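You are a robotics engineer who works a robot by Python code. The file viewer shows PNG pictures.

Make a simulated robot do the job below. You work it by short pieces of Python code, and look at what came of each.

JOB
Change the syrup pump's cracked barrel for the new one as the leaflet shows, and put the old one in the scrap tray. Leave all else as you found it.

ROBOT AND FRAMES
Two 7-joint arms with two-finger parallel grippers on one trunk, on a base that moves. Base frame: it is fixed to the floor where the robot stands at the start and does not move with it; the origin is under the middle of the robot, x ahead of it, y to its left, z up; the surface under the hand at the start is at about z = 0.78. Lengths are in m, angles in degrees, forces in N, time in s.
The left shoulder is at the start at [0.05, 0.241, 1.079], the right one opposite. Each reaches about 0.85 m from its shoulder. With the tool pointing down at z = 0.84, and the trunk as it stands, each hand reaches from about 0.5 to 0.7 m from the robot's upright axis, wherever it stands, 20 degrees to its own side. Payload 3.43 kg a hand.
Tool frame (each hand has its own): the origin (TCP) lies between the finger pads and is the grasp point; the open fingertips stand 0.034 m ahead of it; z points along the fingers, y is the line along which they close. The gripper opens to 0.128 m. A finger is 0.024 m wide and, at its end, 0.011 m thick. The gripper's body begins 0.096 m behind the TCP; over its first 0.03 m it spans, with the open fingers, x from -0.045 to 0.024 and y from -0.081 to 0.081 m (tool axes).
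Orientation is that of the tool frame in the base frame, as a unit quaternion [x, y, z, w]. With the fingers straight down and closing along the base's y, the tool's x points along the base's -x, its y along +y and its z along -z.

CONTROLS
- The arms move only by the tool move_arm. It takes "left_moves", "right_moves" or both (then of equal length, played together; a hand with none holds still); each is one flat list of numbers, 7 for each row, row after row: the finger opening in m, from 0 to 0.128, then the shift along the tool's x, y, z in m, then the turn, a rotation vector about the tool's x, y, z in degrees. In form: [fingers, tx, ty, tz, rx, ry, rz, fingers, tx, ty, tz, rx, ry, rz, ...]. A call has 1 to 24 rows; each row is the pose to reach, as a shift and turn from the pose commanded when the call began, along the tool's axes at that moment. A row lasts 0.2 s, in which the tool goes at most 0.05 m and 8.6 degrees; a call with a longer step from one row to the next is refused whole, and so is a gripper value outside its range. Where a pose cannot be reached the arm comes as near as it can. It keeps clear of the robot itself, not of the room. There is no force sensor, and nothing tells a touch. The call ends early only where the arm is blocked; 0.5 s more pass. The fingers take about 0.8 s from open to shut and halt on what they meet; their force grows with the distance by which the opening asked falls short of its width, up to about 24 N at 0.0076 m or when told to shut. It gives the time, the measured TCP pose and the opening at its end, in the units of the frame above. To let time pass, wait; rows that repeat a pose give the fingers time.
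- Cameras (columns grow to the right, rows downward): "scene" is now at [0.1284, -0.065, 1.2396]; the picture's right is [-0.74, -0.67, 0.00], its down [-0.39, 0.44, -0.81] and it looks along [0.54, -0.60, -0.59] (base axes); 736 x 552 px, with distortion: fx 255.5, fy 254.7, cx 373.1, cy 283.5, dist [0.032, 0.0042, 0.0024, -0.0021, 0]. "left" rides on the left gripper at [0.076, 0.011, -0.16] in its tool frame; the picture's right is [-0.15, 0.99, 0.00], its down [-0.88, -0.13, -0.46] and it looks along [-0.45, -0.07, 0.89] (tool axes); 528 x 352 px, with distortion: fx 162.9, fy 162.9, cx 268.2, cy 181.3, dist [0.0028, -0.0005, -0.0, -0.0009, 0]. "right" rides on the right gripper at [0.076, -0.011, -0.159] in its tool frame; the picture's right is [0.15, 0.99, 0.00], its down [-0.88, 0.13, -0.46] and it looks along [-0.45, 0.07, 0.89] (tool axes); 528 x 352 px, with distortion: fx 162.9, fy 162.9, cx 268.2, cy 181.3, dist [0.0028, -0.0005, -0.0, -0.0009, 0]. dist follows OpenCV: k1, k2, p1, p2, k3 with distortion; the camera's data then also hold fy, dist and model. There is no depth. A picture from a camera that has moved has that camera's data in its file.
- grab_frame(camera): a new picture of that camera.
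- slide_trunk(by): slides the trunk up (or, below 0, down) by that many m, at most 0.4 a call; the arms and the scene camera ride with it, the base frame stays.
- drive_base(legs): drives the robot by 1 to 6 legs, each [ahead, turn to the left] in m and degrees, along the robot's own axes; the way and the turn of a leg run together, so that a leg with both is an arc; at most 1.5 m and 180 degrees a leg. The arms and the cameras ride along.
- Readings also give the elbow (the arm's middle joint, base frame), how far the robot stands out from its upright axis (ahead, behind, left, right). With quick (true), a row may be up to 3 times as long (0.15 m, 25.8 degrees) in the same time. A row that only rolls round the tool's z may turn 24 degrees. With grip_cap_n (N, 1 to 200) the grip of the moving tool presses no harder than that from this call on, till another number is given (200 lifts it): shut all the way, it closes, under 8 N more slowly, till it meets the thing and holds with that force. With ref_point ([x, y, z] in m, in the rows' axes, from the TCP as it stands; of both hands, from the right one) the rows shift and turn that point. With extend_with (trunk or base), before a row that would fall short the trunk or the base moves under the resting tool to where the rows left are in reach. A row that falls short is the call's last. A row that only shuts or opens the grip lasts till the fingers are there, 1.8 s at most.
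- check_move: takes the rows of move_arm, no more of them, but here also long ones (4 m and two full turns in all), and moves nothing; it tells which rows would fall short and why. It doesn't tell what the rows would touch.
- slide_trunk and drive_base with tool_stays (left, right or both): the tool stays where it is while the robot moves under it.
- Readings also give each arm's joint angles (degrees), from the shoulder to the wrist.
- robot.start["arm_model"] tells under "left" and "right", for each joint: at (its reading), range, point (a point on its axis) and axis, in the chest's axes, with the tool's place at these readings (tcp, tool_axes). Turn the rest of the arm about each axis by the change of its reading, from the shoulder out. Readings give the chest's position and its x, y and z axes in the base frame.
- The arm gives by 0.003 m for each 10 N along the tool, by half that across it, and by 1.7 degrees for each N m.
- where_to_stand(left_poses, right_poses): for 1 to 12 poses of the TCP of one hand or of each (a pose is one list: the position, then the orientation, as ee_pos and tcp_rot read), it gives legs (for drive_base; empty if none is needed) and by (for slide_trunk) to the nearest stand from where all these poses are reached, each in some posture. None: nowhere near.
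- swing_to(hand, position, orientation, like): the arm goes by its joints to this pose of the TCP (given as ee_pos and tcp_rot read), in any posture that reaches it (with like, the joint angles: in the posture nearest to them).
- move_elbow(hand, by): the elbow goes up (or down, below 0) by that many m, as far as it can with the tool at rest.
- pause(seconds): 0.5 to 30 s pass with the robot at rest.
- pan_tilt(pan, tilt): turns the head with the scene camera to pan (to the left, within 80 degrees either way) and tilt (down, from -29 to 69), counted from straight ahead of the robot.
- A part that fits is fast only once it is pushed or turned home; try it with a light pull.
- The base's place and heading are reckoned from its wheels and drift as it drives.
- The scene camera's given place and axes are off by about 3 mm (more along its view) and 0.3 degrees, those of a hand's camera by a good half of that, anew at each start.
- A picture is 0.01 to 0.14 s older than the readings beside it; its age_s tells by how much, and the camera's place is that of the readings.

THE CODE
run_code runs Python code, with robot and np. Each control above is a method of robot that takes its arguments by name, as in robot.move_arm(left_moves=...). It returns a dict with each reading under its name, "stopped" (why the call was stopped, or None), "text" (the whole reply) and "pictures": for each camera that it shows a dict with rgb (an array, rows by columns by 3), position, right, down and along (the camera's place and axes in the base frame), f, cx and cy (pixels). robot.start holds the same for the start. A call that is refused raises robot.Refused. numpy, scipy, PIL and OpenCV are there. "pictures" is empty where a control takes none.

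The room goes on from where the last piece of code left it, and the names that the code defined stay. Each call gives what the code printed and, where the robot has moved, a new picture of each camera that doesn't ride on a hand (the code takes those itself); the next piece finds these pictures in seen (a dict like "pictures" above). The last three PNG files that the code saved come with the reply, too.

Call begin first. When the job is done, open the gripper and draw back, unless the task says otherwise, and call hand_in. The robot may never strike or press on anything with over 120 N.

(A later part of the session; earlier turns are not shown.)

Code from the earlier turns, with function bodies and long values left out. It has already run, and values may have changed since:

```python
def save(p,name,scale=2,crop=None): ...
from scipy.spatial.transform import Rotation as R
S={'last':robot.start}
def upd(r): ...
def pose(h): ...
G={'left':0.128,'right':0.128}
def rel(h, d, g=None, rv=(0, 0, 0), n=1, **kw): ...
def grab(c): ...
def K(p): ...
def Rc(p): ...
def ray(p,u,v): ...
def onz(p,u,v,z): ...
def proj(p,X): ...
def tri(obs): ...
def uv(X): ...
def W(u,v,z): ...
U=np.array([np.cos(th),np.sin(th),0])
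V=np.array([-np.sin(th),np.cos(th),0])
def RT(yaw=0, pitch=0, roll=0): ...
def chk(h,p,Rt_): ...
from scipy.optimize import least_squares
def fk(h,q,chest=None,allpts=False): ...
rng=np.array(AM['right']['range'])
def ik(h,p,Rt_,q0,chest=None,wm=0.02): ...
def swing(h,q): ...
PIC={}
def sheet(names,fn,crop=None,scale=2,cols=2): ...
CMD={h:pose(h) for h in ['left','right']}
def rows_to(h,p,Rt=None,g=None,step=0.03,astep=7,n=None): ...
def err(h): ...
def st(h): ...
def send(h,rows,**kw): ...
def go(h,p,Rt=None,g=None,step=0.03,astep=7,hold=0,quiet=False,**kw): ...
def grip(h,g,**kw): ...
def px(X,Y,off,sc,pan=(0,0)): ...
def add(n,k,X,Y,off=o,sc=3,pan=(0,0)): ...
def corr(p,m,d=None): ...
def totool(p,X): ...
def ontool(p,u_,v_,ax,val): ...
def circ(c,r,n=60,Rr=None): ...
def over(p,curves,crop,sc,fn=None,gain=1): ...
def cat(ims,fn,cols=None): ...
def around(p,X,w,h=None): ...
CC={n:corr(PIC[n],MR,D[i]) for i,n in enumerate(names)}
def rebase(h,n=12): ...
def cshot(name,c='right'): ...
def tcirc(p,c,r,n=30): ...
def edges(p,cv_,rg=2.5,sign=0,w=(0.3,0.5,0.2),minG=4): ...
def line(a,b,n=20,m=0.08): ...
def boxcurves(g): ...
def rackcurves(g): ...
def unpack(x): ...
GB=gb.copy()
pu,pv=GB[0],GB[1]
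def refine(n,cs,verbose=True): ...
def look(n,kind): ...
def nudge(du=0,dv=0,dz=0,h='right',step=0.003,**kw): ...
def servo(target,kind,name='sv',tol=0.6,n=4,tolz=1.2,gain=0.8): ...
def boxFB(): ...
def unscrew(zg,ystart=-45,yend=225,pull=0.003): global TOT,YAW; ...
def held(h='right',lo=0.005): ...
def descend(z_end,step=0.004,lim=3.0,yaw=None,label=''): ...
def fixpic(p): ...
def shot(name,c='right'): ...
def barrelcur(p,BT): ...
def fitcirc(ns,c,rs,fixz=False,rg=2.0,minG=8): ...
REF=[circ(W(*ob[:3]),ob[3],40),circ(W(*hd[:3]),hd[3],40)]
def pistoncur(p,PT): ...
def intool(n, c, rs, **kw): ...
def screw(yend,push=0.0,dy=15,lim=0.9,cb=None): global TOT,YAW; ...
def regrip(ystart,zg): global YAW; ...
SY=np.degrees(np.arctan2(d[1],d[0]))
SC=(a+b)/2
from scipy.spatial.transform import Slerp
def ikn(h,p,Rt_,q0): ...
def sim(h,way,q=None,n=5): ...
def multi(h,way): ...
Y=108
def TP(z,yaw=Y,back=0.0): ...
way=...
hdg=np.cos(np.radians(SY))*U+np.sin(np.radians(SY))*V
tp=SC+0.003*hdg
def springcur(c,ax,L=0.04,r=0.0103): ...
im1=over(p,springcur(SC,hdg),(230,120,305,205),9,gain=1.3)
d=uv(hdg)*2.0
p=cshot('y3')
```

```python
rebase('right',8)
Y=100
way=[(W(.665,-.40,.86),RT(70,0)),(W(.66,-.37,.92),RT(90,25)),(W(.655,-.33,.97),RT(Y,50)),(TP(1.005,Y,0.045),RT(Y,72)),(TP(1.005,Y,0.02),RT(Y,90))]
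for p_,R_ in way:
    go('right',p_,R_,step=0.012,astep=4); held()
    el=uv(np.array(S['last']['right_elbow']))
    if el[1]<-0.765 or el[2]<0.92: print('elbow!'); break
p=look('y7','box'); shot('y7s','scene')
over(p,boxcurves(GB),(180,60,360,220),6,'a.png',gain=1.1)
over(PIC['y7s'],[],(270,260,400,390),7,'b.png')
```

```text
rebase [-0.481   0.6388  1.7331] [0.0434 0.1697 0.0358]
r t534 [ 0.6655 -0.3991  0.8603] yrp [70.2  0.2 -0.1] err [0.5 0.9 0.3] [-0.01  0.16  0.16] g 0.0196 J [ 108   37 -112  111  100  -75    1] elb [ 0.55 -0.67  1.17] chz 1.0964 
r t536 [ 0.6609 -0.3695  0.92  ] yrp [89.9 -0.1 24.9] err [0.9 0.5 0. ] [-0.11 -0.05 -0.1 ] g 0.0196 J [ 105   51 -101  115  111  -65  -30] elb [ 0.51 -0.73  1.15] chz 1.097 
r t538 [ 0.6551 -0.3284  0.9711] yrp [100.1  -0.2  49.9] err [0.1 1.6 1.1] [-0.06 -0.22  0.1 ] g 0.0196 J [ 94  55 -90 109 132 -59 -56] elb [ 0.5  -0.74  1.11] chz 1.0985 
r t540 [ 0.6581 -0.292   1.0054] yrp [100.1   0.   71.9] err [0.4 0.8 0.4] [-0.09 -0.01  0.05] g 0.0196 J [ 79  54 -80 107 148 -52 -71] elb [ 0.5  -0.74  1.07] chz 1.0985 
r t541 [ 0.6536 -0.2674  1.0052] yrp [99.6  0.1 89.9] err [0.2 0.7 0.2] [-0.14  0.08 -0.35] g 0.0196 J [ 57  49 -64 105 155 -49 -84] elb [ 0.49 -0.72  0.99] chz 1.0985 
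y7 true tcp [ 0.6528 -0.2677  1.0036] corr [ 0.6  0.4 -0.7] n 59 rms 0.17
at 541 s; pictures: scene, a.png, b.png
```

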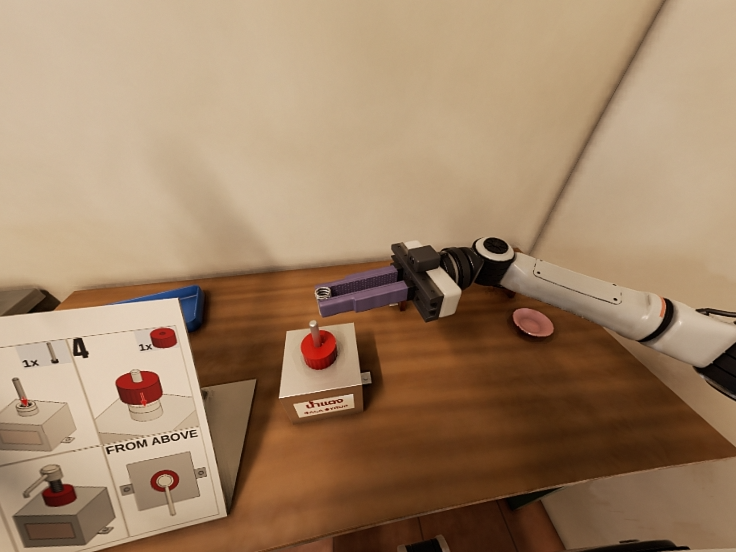

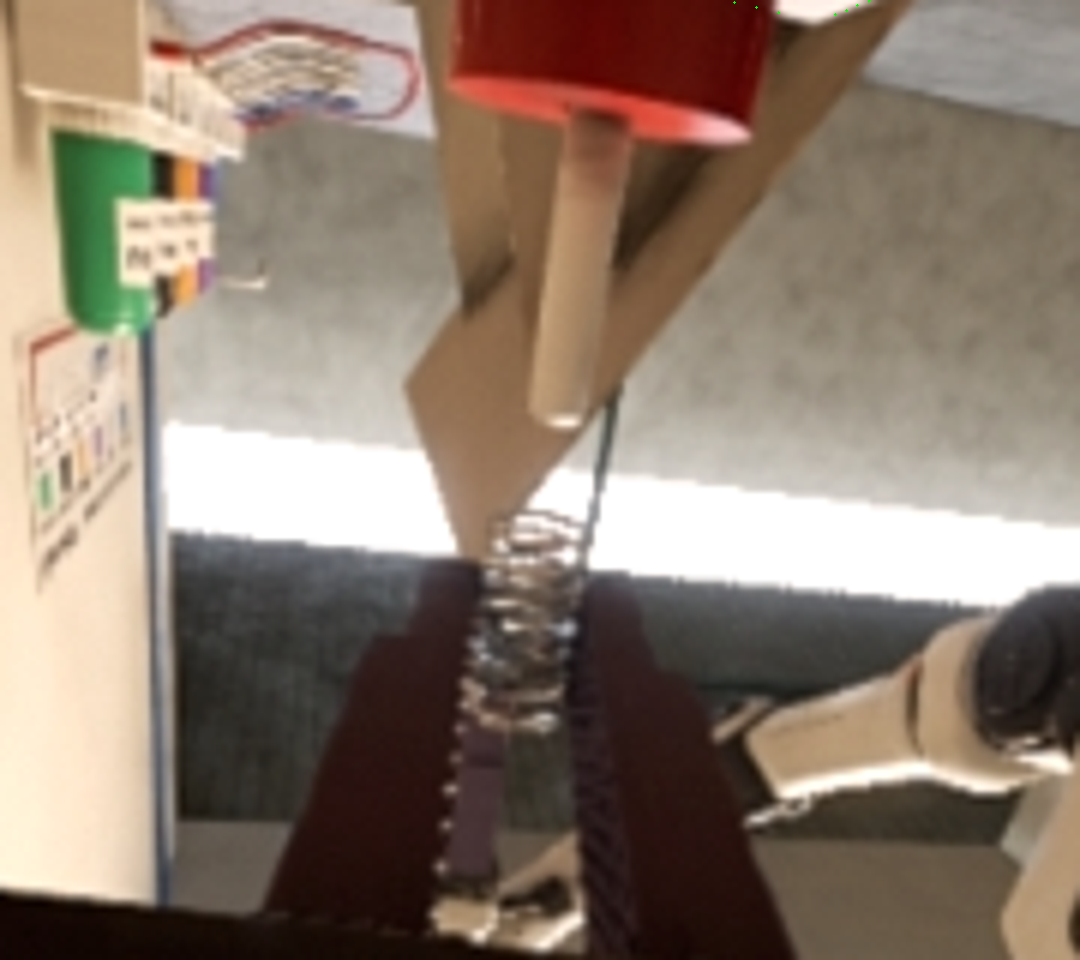

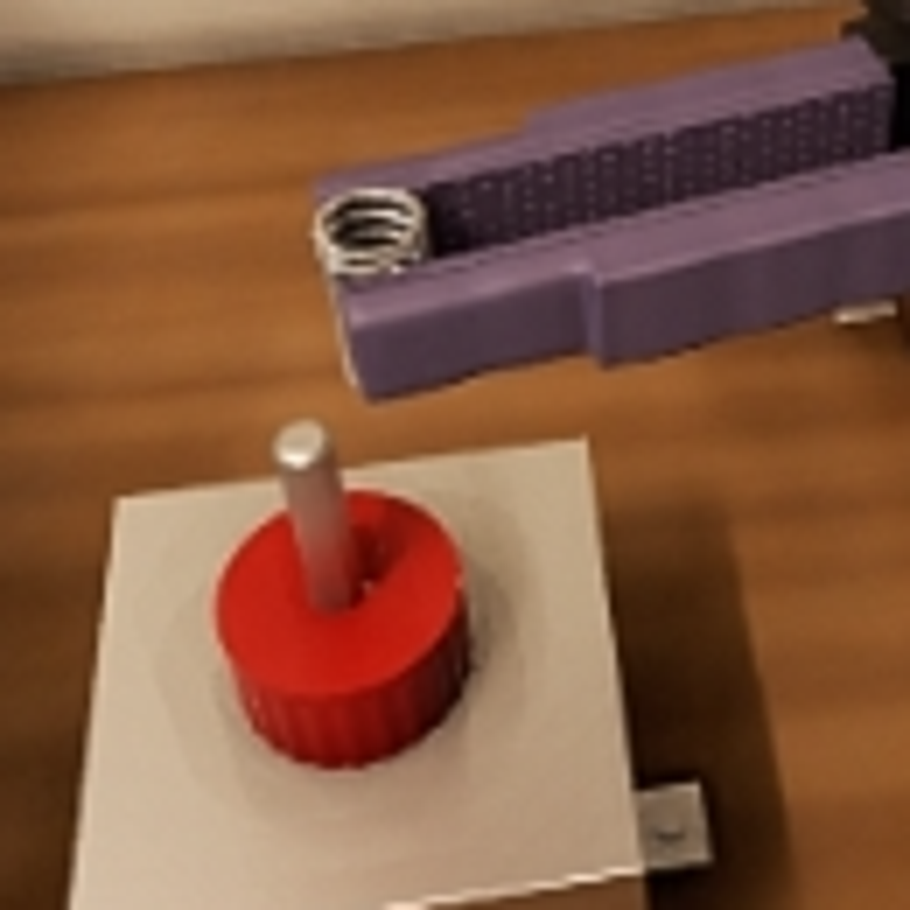

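```python
def srefine(n,cs):
    d=np.zeros(6); z6=np.zeros(6)
    for it in range(4):
        E=[edges(corr(PIC[n],z6,d),c,rg=[4,2.5,1.5,1.2][it],minG=8) for c in cs]
        def f(d):
            p=corr(PIC[n],z6,d); r=[]
            for c,(q,nrm,ok) in zip(cs,E):
                e=((proj(p,c)-q)*nrm).sum(1)[ok]; r.append(np.sign(e)*np.sqrt(0.25*np.log1p(e*e/0.25))/0.5)
            return np.r_[np.concatenate(r),d[:3]/0.003,d[3:]/np.radians(0.3)]
        s=least_squares(f,d,x_scale=1e-3); d=s.x
    CC[n]=corr(PIC[n],z6,d); print(n,np.round(d[:3]*1000,1),np.round(np.degrees(d[3:]),2),'rms %.2f'%(0.5*np.sqrt(np.mean(s.fun**2)))); return CC[n]
ST=np.array([0.003,-0.0004,0.0255])
def spr(p): 
    c=p['tp']+p['tR'].apply(ST); return c,springcur(c,p['tR'].apply([1,0,0]))
RL=RT(Y,90)
tcp=W(0.6452,-0.223,0.989)-RL.apply(ST)
go('right',tcp+[0,0,0.001],RL,step=0.006,hold=2)
p=look('y8','box'); shot('y8s','scene'); ps_=srefine('y8s',boxcurves(GB)+[circ(W(pu,pv,.9113),.0269,40)])
c,cur=spr(p); print('spring centre',uv(c))
cur=cur+[circ(W(pu,pv,.964),.005,16),circ(W(pu,pv,.9113),.0269,40)]
cat([over(p,cur,around(p,W(pu,pv,.965),60,100),9,gain=1.1),over(ps_,cur,around(ps_,W(pu,pv,.965),60,75),12)],'a.png')
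```

```text
r t543 [ 0.649  -0.2482  0.9928] yrp [99.9  0.2 89.9] err [-0.2 -0.1 -0.2] [-0.1   0.15 -0.06] g 0.0196 J [ 51  45 -59 105 147 -48 -79] elb [ 0.49 -0.7   0.96] chz 1.0967 
y8 true tcp [ 0.6491 -0.2479  0.9925] corr [-0.3  0.8 -0.7] n 64 rms 0.16
y8s [-0.6  1.7  2.4] [0.06 0.13 0.12] rms 0.17
spring centre [ 0.6452 -0.2227  0.9895]
at 543 s; pictures: scene, a.png
```

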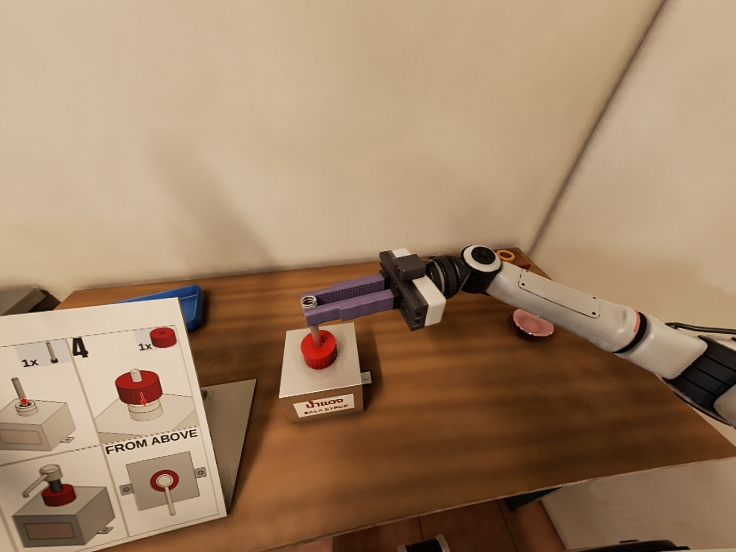

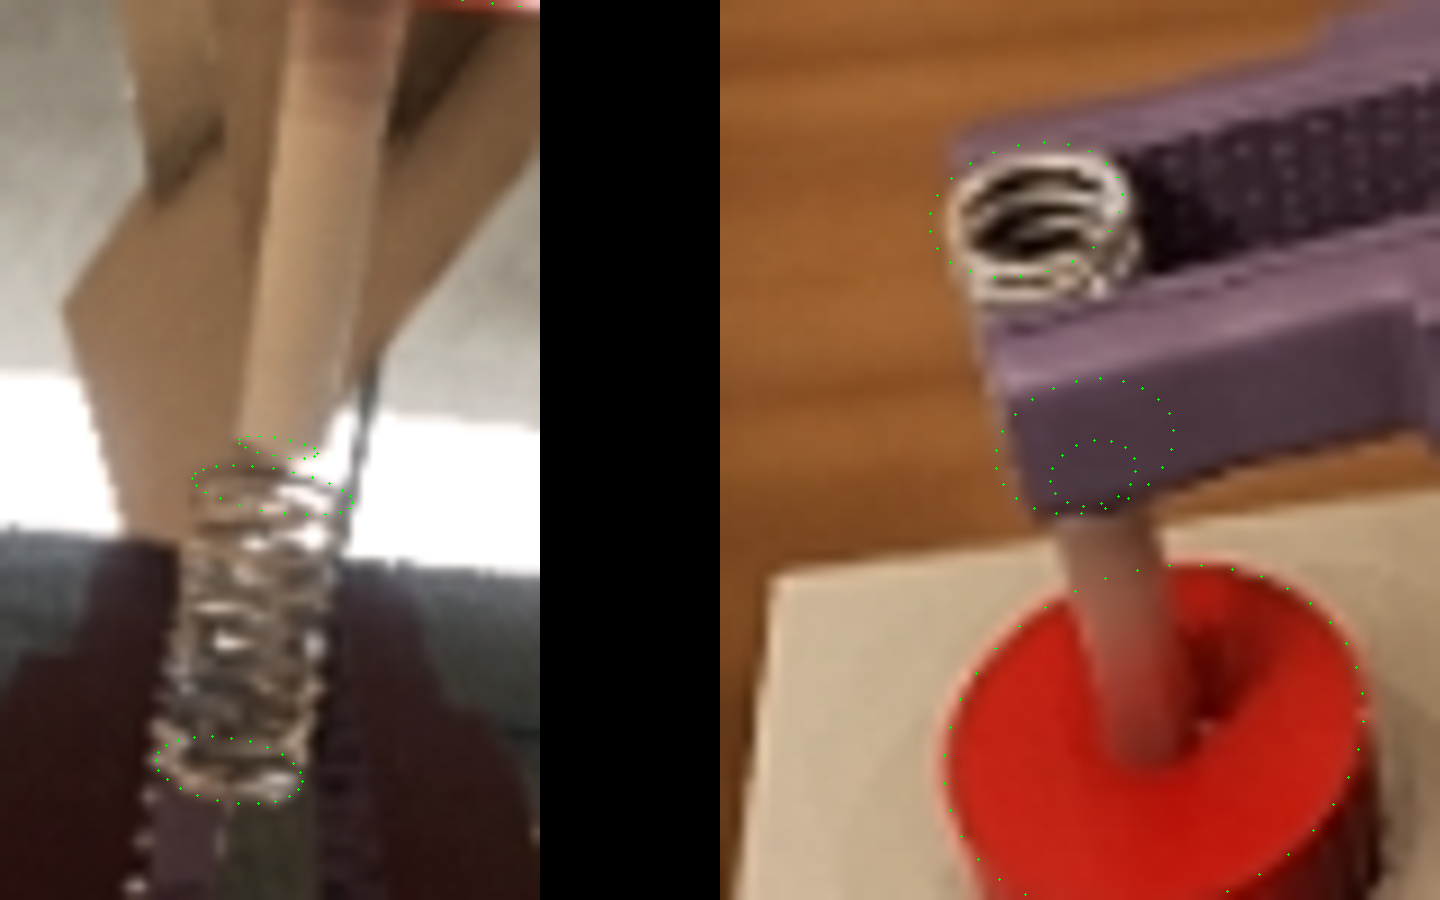

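```python
nudge(-1.0,1.1,-2,hold=2); p=look('y9','box'); print(uv(spr(p)[0]))
ok=descend(0.974,step=0.004); held()
p=look('y10','box'); shot('y10s','scene'); print(uv(spr(p)[0]))
cat([over(p,[],around(p,W(pu,pv,.96),60,100),9,gain=1.1),over(PIC['y10s'],[],around(ps_,W(pu,pv,.955),60,75),12)],'a.png')
```

```text
r t543 [ 0.6495 -0.2456  0.9912] yrp [99.8  0.  89.9] err [1.3 1.5 0.2] [-0.07  0.04 -0.17] g 0.0196 J [ 50  44 -57 105 146 -49 -78] elb [ 0.49 -0.7   0.95] chz 1.0966 
y9 true tcp [ 0.6484 -0.2463  0.9901] corr [-0.9  0.7  0.9] n 66 rms 0.17
[ 0.6445 -0.2211  0.9871]
 [ 0.6496 -0.247   0.9879] [1.3 0.1 0.9] [-0.1   0.15 -0.29] 0.0196
 [ 0.6486 -0.2472  0.9835] [ 0.3 -0.2  0.5] [-0.1   0.15 -0.29] 0.0196
 [ 0.6486 -0.247   0.9796] [0.4 0.1 0.6] [-0.03  0.11 -0.46] 0.0196
 [ 0.6483 -0.248   0.9748] [ 0.  -0.9 -0.2] [-0.03  0.11 -0.24] 0.0196
 [ 0.6478 -0.2472  0.9736] [-0.4 -0.2 -0.4] [-0.1   0.15 -0.29] 0.0194
y10 true tcp [ 0.6472 -0.2475  0.9736] corr [0.3 0.8 0.4] n 67 rms 0.18
[ 0.6433 -0.2223  0.9706]
at 546 s; pictures: scene, a.png
```

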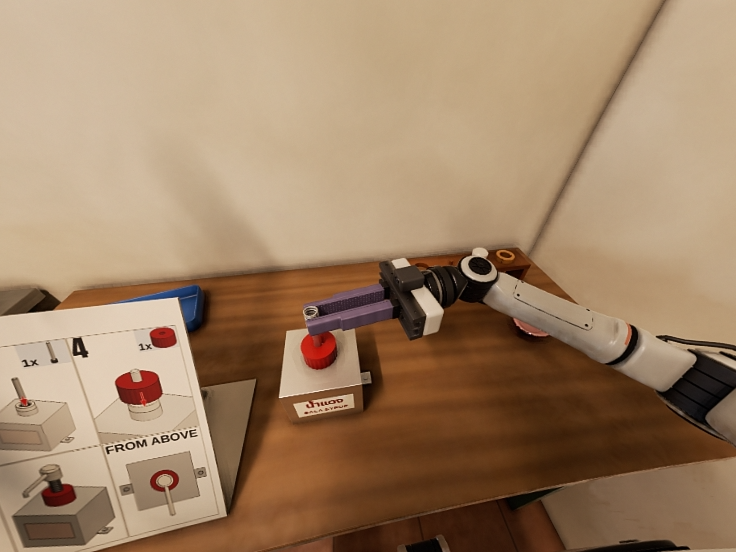

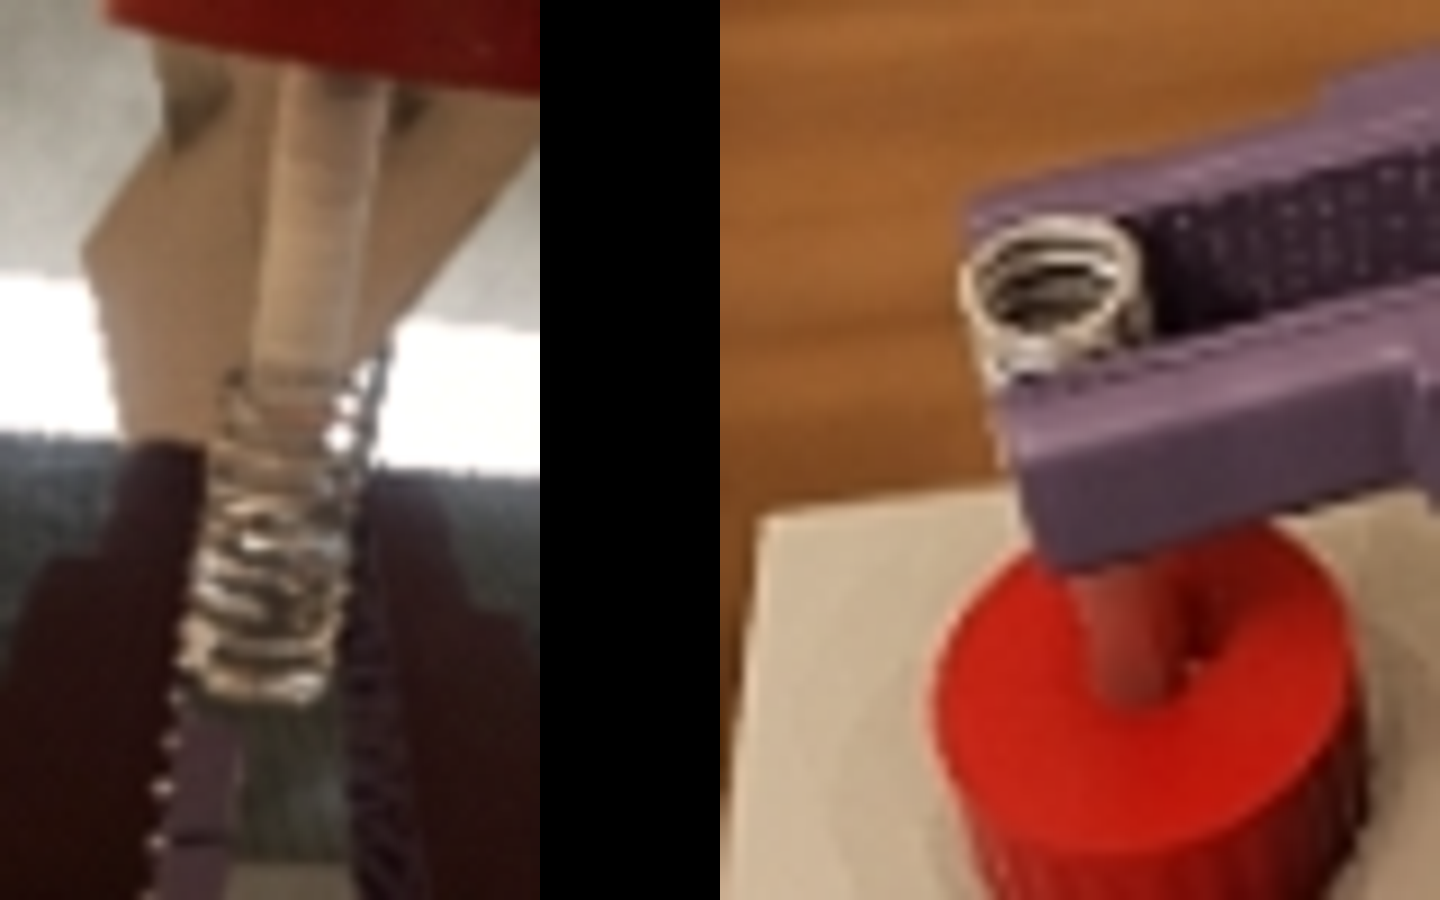

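```python
nudge(0.7,0,-8,step=0.004,hold=1)
ok=descend(0.9365,step=0.008); held(); st('right')
look('y11',boxcurves(GB)); shot('y11s','scene')
grip('right',0.05)
nudge(0,0,65,step=0.012,hold=1); p=look('y12','box'); shot('y12s','scene')
cat([over(p,[],around(p,W(pu,pv,.945),70,100),9,gain=1.1),over(PIC['y12s'],[],around(ps_,W(pu,pv,.945),60,75),12)],'a.png')
```

```text
r t547 [ 0.6481 -0.2474  0.9652] yrp [99.7  0.2 89.9] err [-0.8 -0.4 -0.8] [-0.1   0.15 -0.29] g 0.0194 J [ 46  43 -56 103 144 -50 -80] elb [ 0.49 -0.7   0.94] chz 1.0968 
 [ 0.6482 -0.2462  0.9581] [-0.7  0.9  0.1] [-0.1   0.15 -0.29] 0.0194
 [ 0.6498 -0.2473  0.9509] [ 0.9 -0.3  0.9] [-0.07  0.04 -0.4 ] 0.0194
 [ 0.6487 -0.2483  0.9411] [-0.2 -1.2 -0.9] [ 0.   -0.   -0.35] 0.0194
 [ 0.649  -0.2462  0.9372] [0.1 0.9 0.7] [-0.07  0.04 -0.17] 0.0194
r t550 [ 0.649  -0.2462  0.9372] yrp [99.8  0.  89.9] err [0.1 0.9 0.7] [-0.07  0.04 -0.17] g 0.0194 J [ 42  41 -56 101 143 -52 -84] elb [ 0.48 -0.69  0.93] chz 1.0968 
y11 true tcp [ 0.6476 -0.2473  0.9364] corr [-0.1  0.1 -0.4] n 20 rms 0.24
r t551 [ 0.649  -0.2462  0.9372] yrp [99.6  0.  89.9] err [0.1 0.9 0.7] [-0.07  0.04 -0.4 ] g 0.0502 J [ 42  41 -56 101 143 -52 -84] elb [ 0.48 -0.69  0.93] chz 1.0968 
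r t552 [ 0.6489 -0.2477  1.0022] yrp [99.6  0.1 89.8] err [-0.1 -0.6  0.7] [-0.21  0.11 -0.4 ] g 0.0502 J [ 49  44 -55 106 144 -49 -75] elb [ 0.49 -0.7   0.95] chz 1.0965 
y12 true tcp [ 0.6486 -0.2474  1.0018] corr [ 0.4  0.8 -1.2] n 49 rms 0.17
at 552 s; pictures: scene, a.png
```

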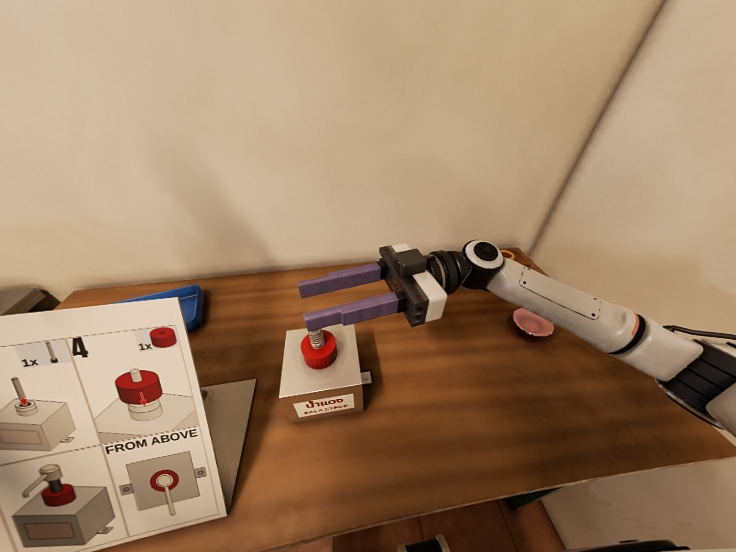

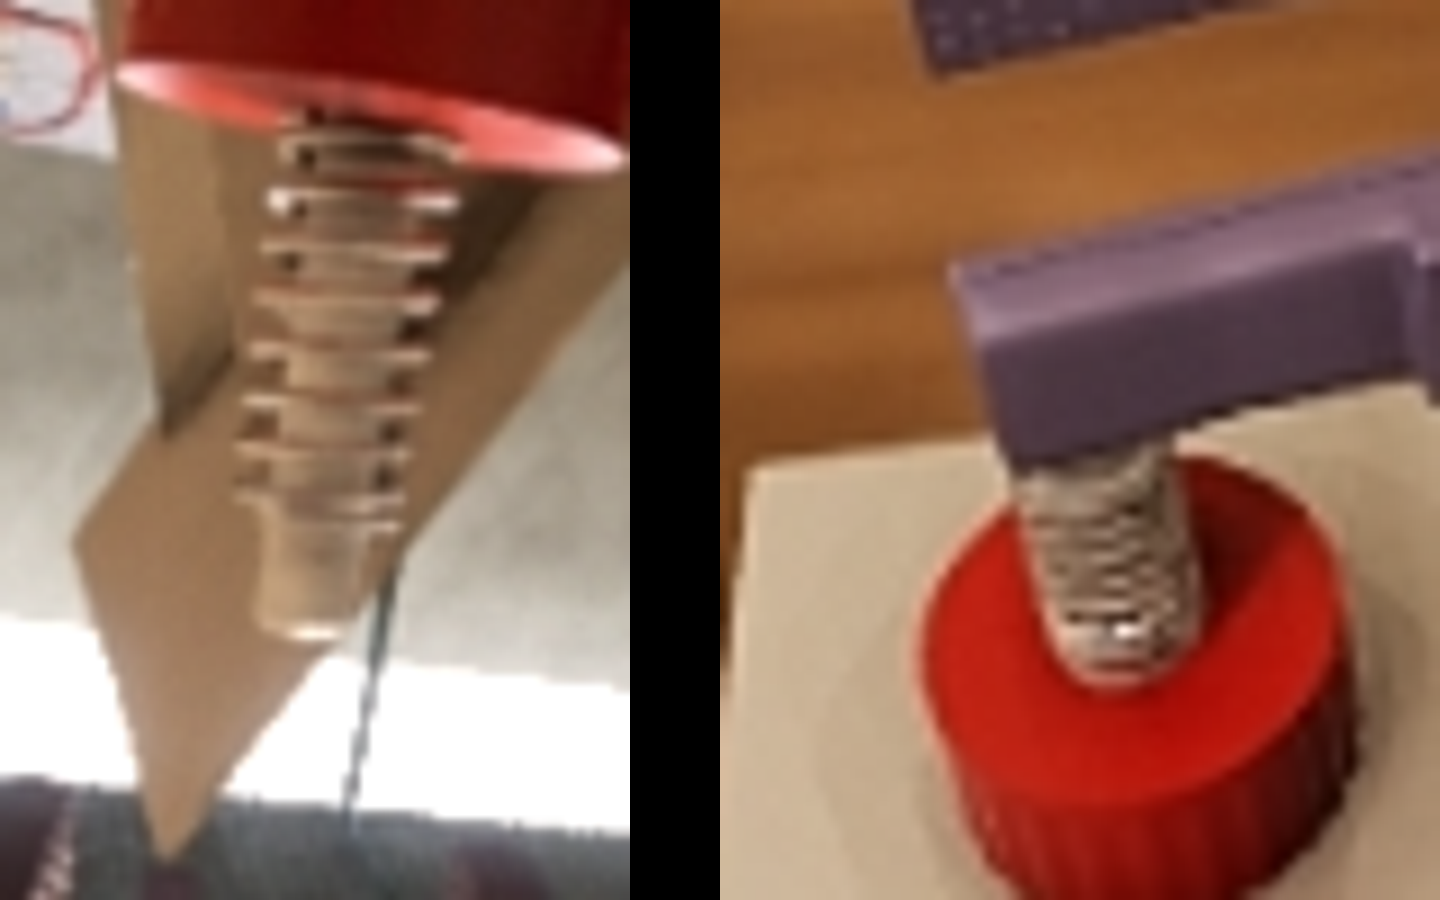

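```python
way=[(TP(1.02,Y,0.03),RT(Y,72)),(W(.655,-.30,1.02),RT(Y,50)),(W(.65,-.28,1.03),RT(80,25)),(W(pu,pv,1.03),RT(40,0))]
for p_,R_ in way:
    go('right',p_,R_,step=0.02,astep=6)
    el=uv(np.array(S['last']['right_elbow']))
    if el[1]<-0.765 or el[2]<0.92: print('elbow!'); break
look('z0','box')
go('right',W(pu,pv,1.01),RT(0),hold=1); look('z1','box')
go('right',W(pu+0.07,pv,1.01),RT(0),hold=1); look('z2','box')
cur=[circ(W(pu,pv,.964),.005,16),circ(W(pu,pv,.9113),.0269,40),circ(W(pu,pv,.951),.0103,24)]
cat([over(CC[n],cur,around(CC[n],W(pu,pv,.95),45,50),12,gain=0.9) for n in ['z0','z1','z2']],'a.png')
```

```text
r t554 [ 0.6547 -0.278   1.0198] yrp [100.   -0.1  71.6] err [-0.4  0.  -0.2] [-0.35 -0.16  0.  ] g 0.0502 J [ 67  50 -61 108 134 -56 -57] elb [ 0.5  -0.72  1.02] chz 1.098 
r t555 [ 0.6559 -0.3005  1.0189] yrp [99.8 -0.2 49.8] err [ 0.9 -0.5 -1.1] [-0.14 -0.18 -0.23] g 0.0502 J [ 85  48 -69 108 123 -68 -41] elb [ 0.52 -0.72  1.08] chz 1.0928 
r t556 [ 0.6494 -0.2796  1.0314] yrp [80.1 -0.1 24.7] err [-0.6  0.4  1.4] [-0.32 -0.03  0.05] g 0.0502 J [105  35 -79 110 109 -79  -1] elb [ 0.56 -0.66  1.17] chz 1.0961 
r t558 [ 0.6458 -0.2225  1.0298] yrp [39.8 -0.2 -0.3] err [ 0.5  0.3 -0.2] [-0.32  0.07 -0.23] g 0.0502 J [116   7 -90  86 116 -95  41] elb [ 0.58 -0.51  1.23] chz 1.0963 
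z0 true tcp [ 0.6456 -0.2227  1.0288] corr [0.9 0.9 0.3] n 74 rms 0.14
r t560 [ 0.6458 -0.2227  1.0103] yrp [-0.1 -0.1 -0.1] err [0.4 0.2 0.3] [-0.14  0.09 -0.11] g 0.0502 J [118   7 -96  88 118 -89  80] elb [ 0.58 -0.51  1.24] chz 1.0976 
z1 true tcp [ 0.6454 -0.2221  1.0092] corr [-1.1 -0.2  0.1] n 68 rms 0.18
r t561 [ 0.7157 -0.2223  1.0093] yrp [ 0.2 -0.3 -0.2] err [ 0.4  0.6 -0.7] [-0.27  0.18  0.25] g 0.0502 J [115   3 -98  70 116 -92  67] elb [ 0.59 -0.49  1.23] chz 1.098 
z2 true tcp [ 0.7165 -0.223   1.0089] corr [ 0.2 -0.3  1. ] n 80 rms 0.15
at 561 s; pictures: scene, a.png
```

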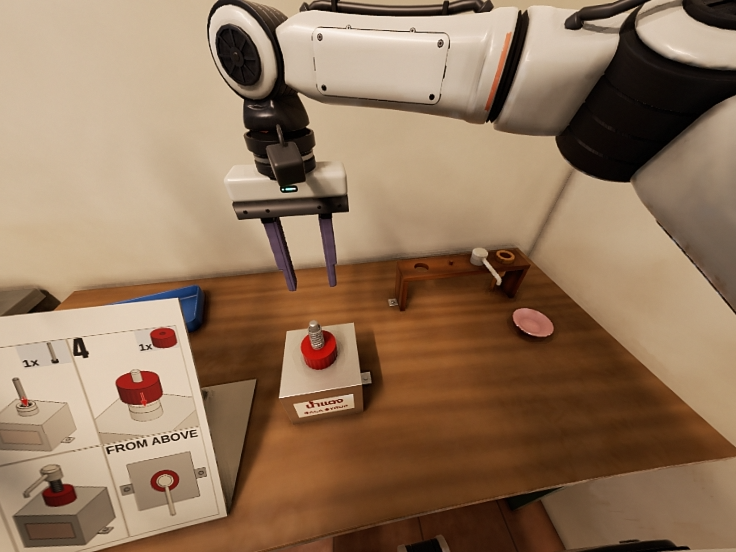

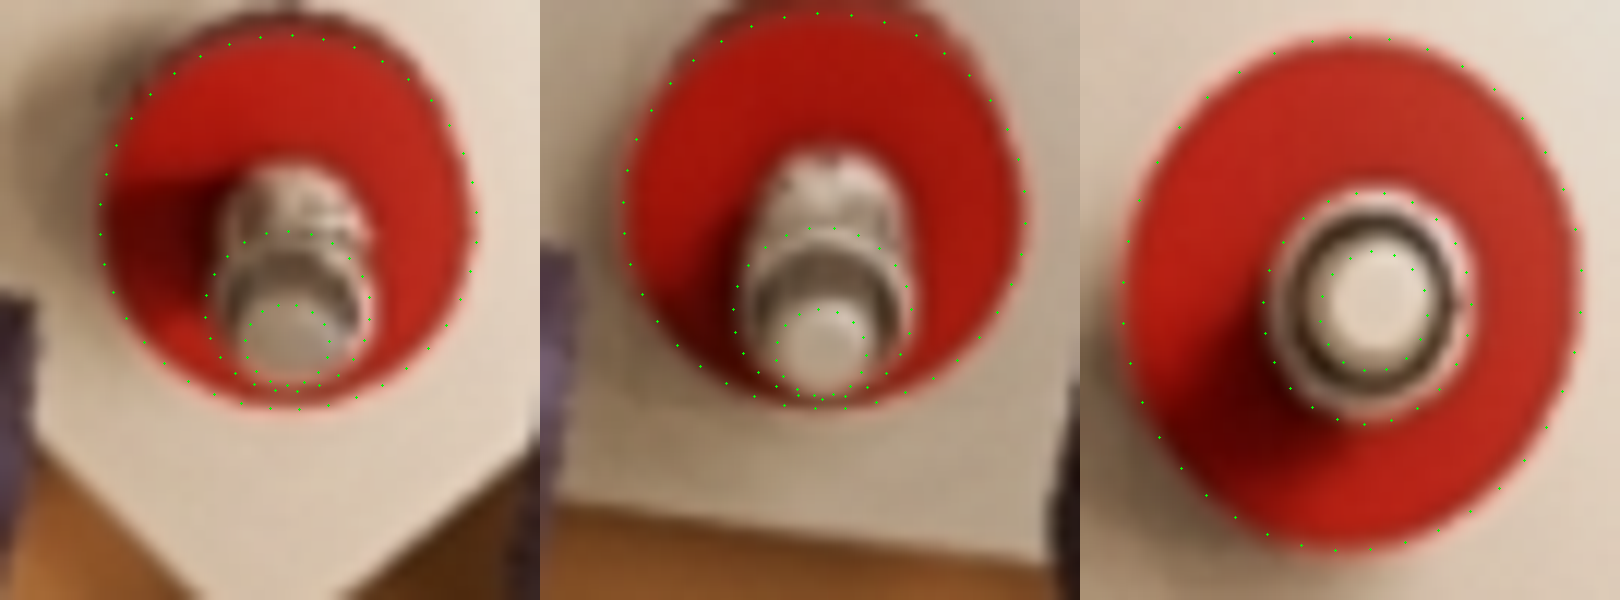

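```python
go('right',W(0.80,-0.52,1.02),RT(0),g=0.055)
go('right',W(0.836,-0.587,0.975),RT(0),step=0.02,hold=1); p=look('a0',REF)
go('right',W(0.836,-0.587,0.935),RT(0),step=0.012,hold=2); p=look('a1',REF)
e=uv(W(0.8358,-0.5868,0.9255)-p['tp'])*1000; nudge(*e,hold=2); p=look('a1',REF)
grip('right',0.0); p=look('a2',REF)
nudge(0,0,8,step=0.002,hold=1); nudge(0,0,30,step=0.008,hold=1); held(); p=look('a3',REF[:1])
cat([over(CC[n],[],(235,100,300,200),7) for n in ['p0','a1','a2','a3']],'a.png')
```

```text
r t564 [ 0.7998 -0.5217  1.0192] yrp [-0.2  0.1 -0. ] err [-0.2 -1.7 -0.8] [ 0.11  0.02 -0.23] g 0.0552 J [ 114   37 -102   70  107  -99   33] elb [ 0.54 -0.67  1.2 ] chz 1.098 
r t565 [ 0.8358 -0.5866  0.9757] yrp [-0.2 -0.  -0.1] err [-0.2  0.4  0.7] [-0.02  0.11 -0.23] g 0.0552 J [ 109   37 -105   58  105  -96   20] elb [ 0.55 -0.67  1.18] chz 1.0965 
a0 true tcp [ 0.8357 -0.5867  0.9743] corr [ 0.9  1.1 -0.3] n 75 rms 0.23
r t566 [ 0.8363 -0.5866  0.9357] yrp [-0.2  0.  -0. ] err [0.3 0.4 0.7] [ 0.   -0.   -0.23] g 0.0552 J [ 105   39 -105   61  103  -92   21] elb [ 0.55 -0.68  1.16] chz 1.0965 
a1 true tcp [ 0.8357 -0.5871  0.9341] corr [ 0.1  1.3 -0.6] n 69 rms 0.23
r t568 [ 0.8366 -0.5874  0.928 ] yrp [-0.2  0.  -0. ] err [ 0.6 -0.7  1.6] [ 0.   -0.   -0.23] g 0.0552 J [ 105   39 -105   61  103  -91   21] elb [ 0.55 -0.68  1.15] chz 1.0965 
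a1 true tcp [ 0.8362 -0.5873  0.9263] corr [-0.6  1.1 -0.5] n 68 rms 0.22
r t568 [ 0.8366 -0.5874  0.9278] yrp [ 0.4  0.  -0. ] err [ 0.6 -0.7  1.4] [ 0.   -0.    0.36] g 0.0322 J [ 105   39 -105   61  103  -91   21] elb [ 0.55 -0.68  1.15] chz 1.0965 
a2 true tcp [ 0.8358 -0.5865  0.9275] corr [ 0.1  0.2 -0. ] n 73 rms 0.20
r t570 [ 0.8361 -0.5851  0.9358] yrp [ 0.4  0.  -0. ] err [0.1 1.6 1.4] [ 0.   -0.    0.36] g 0.0322 J [ 105   39 -104   60  103  -92   21] elb [ 0.55 -0.68  1.16] chz 1.0965 
r t571 [ 0.837  -0.5857  0.9645] yrp [ 0.2  0.  -0. ] err [0.9 1.  0.1] [ 0.   -0.    0.25] g 0.0322 J [ 108   38 -105   58  104  -94   20] elb [ 0.55 -0.67  1.17] chz 1.0983 
a3 true tcp [ 0.8373 -0.5859  0.9641] corr [-0.1  0.6 -0. ] n 37 rms 0.17
at 571 s; pictures: scene, a.png
```

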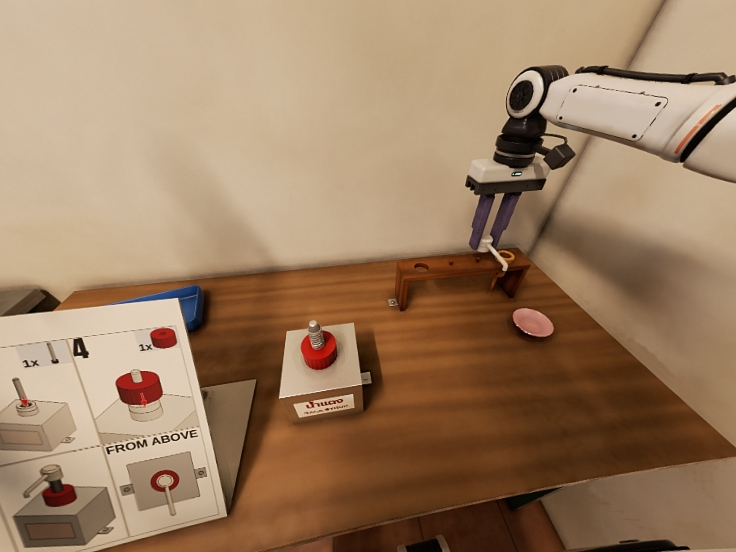

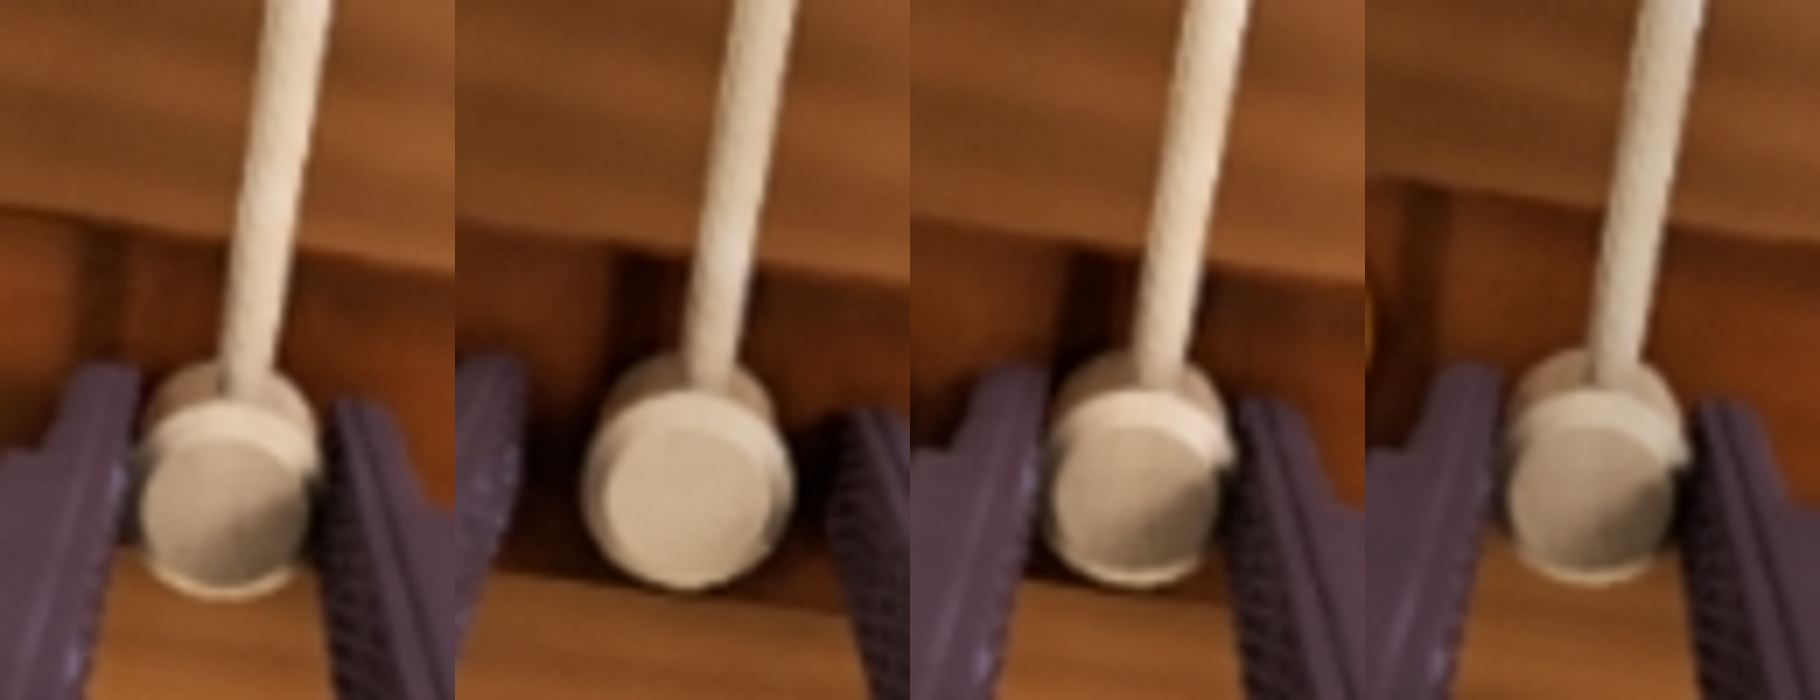

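```python
go('right',W(0.80,-0.52,1.03),RT(0),step=0.015); held()
go('right',W(pu,pv,1.035),RT(0),step=0.015); held()
tg=W(0.6448,-0.2222,1.008)
go('right',tg+[0,0,0.001],RT(0),step=0.008,hold=2); p=look('a4','box')
for i in range(2):
    e=uv(tg-p['tp'])*1000; print(e)
    if np.hypot(e[0],e[1])<0.5: break
    nudge(e[0]*0.8,e[1]*0.8,-1.5,hold=2); p=look('a4','box')
shot('a4s','scene')
cat([over(CC['h2'],[],(225,110,310,210),7),over(p,[],(225,110,310,210),7),over(PIC['a4s'],[],(280,275,350,385),7)],'a.png')
```

```text
r t573 [ 0.7996 -0.5189  1.0318] yrp [ 0.2 -0.1  0. ] err [-0.4  1.1  1.8] [-0.11 -0.02  0.25] g 0.0322 J [ 116   36 -103   68  109 -100   32] elb [ 0.55 -0.66  1.21] chz 1.0957 
r t578 [ 0.6471 -0.2209  1.0341] yrp [ 0.2  0.  -0. ] err [ 1.7  2.  -0.9] [ 0.   -0.    0.25] g 0.0322 J [121   6 -95  85 120 -91  78] elb [ 0.57 -0.51  1.25] chz 1.0972 
r t579 [ 0.645  -0.2213  1.0074] yrp [ 0.2  0.  -0. ] err [ 0.2  0.9 -1.6] [-0.    0.    0.25] g 0.0322 J [118   7 -97  88 118 -88  80] elb [ 0.57 -0.51  1.24] chz 1.0972 
a4 true tcp [ 0.6444 -0.2222  1.0084] corr [ 0.2 -0.6 -0. ] n 55 rms 0.14
[ 0.4157  0.0354 -0.4343]
at 579 s; pictures: scene, a.png
```

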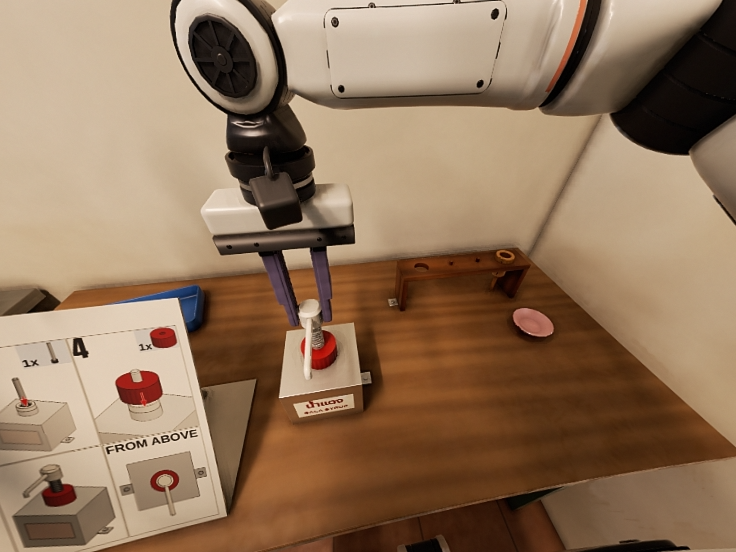

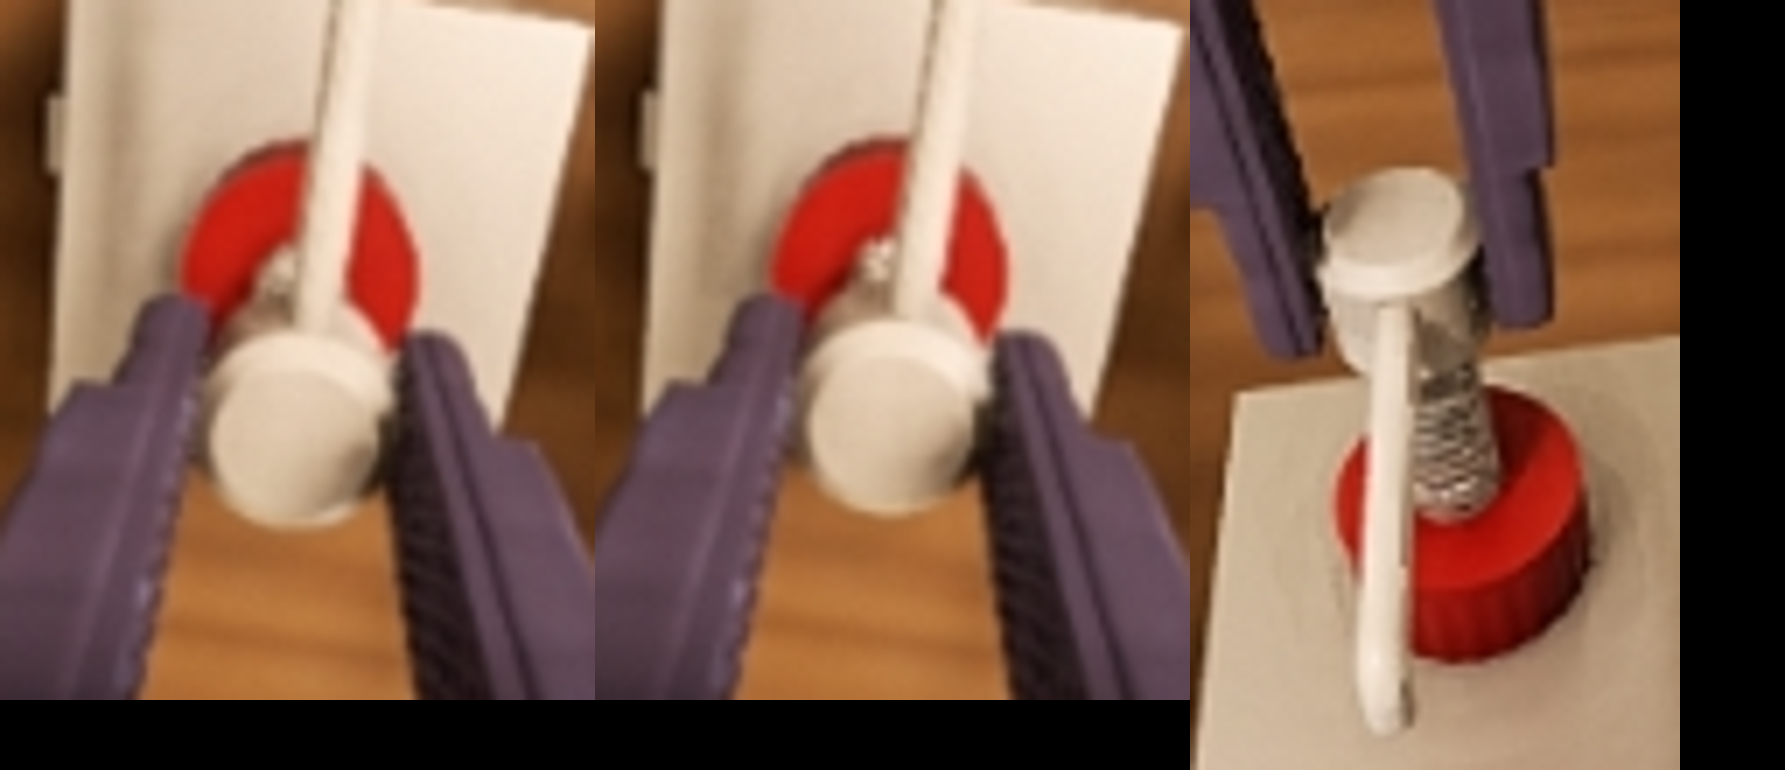

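```python
nudge(0.3,0,-3,hold=1,quiet=True)
for i in range(9):
    nudge(0,0,-2,hold=1,quiet=True); p=refine(shot('a5') and 'a5',boxcurves(GB),verbose=False)
    zc=CMD['right'][0][2]; print('cmd %.4f'%zc,'true',uv(p['tp']),'lag %.1f'%((p['tp'][2]-zc)*1000),S['last']['right_grip_width'])
    if p['tp'][2]-zc>0.003: break
shot('a5s','scene')
cat([over(CC['h1'],[],(225,110,310,210),7),over(p,[],(225,110,310,210),7)],'a.png')
cat([over(PIC[n],[],(280,285,350,390),8) for n in ['h1s','a5s']],'b.png')
```

```text
cmd 1.0040 true [ 0.6458 -0.2222  1.0037] lag -0.3 0.0322
cmd 1.0020 true [ 0.6458 -0.2217  1.0017] lag -0.3 0.0322
cmd 1.0000 true [ 0.6455 -0.2216  1.0004] lag 0.4 0.0322
cmd 0.9980 true [ 0.6456 -0.2216  0.9993] lag 1.3 0.0322
cmd 0.9960 true [ 0.6454 -0.2216  0.9978] lag 1.8 0.0322
cmd 0.9940 true [ 0.6452 -0.2221  0.9967] lag 2.7 0.0322
cmd 0.9920 true [ 0.646  -0.222   0.9961] lag 4.1 0.0322
at 584 s; pictures: scene, a.png, b.png
```

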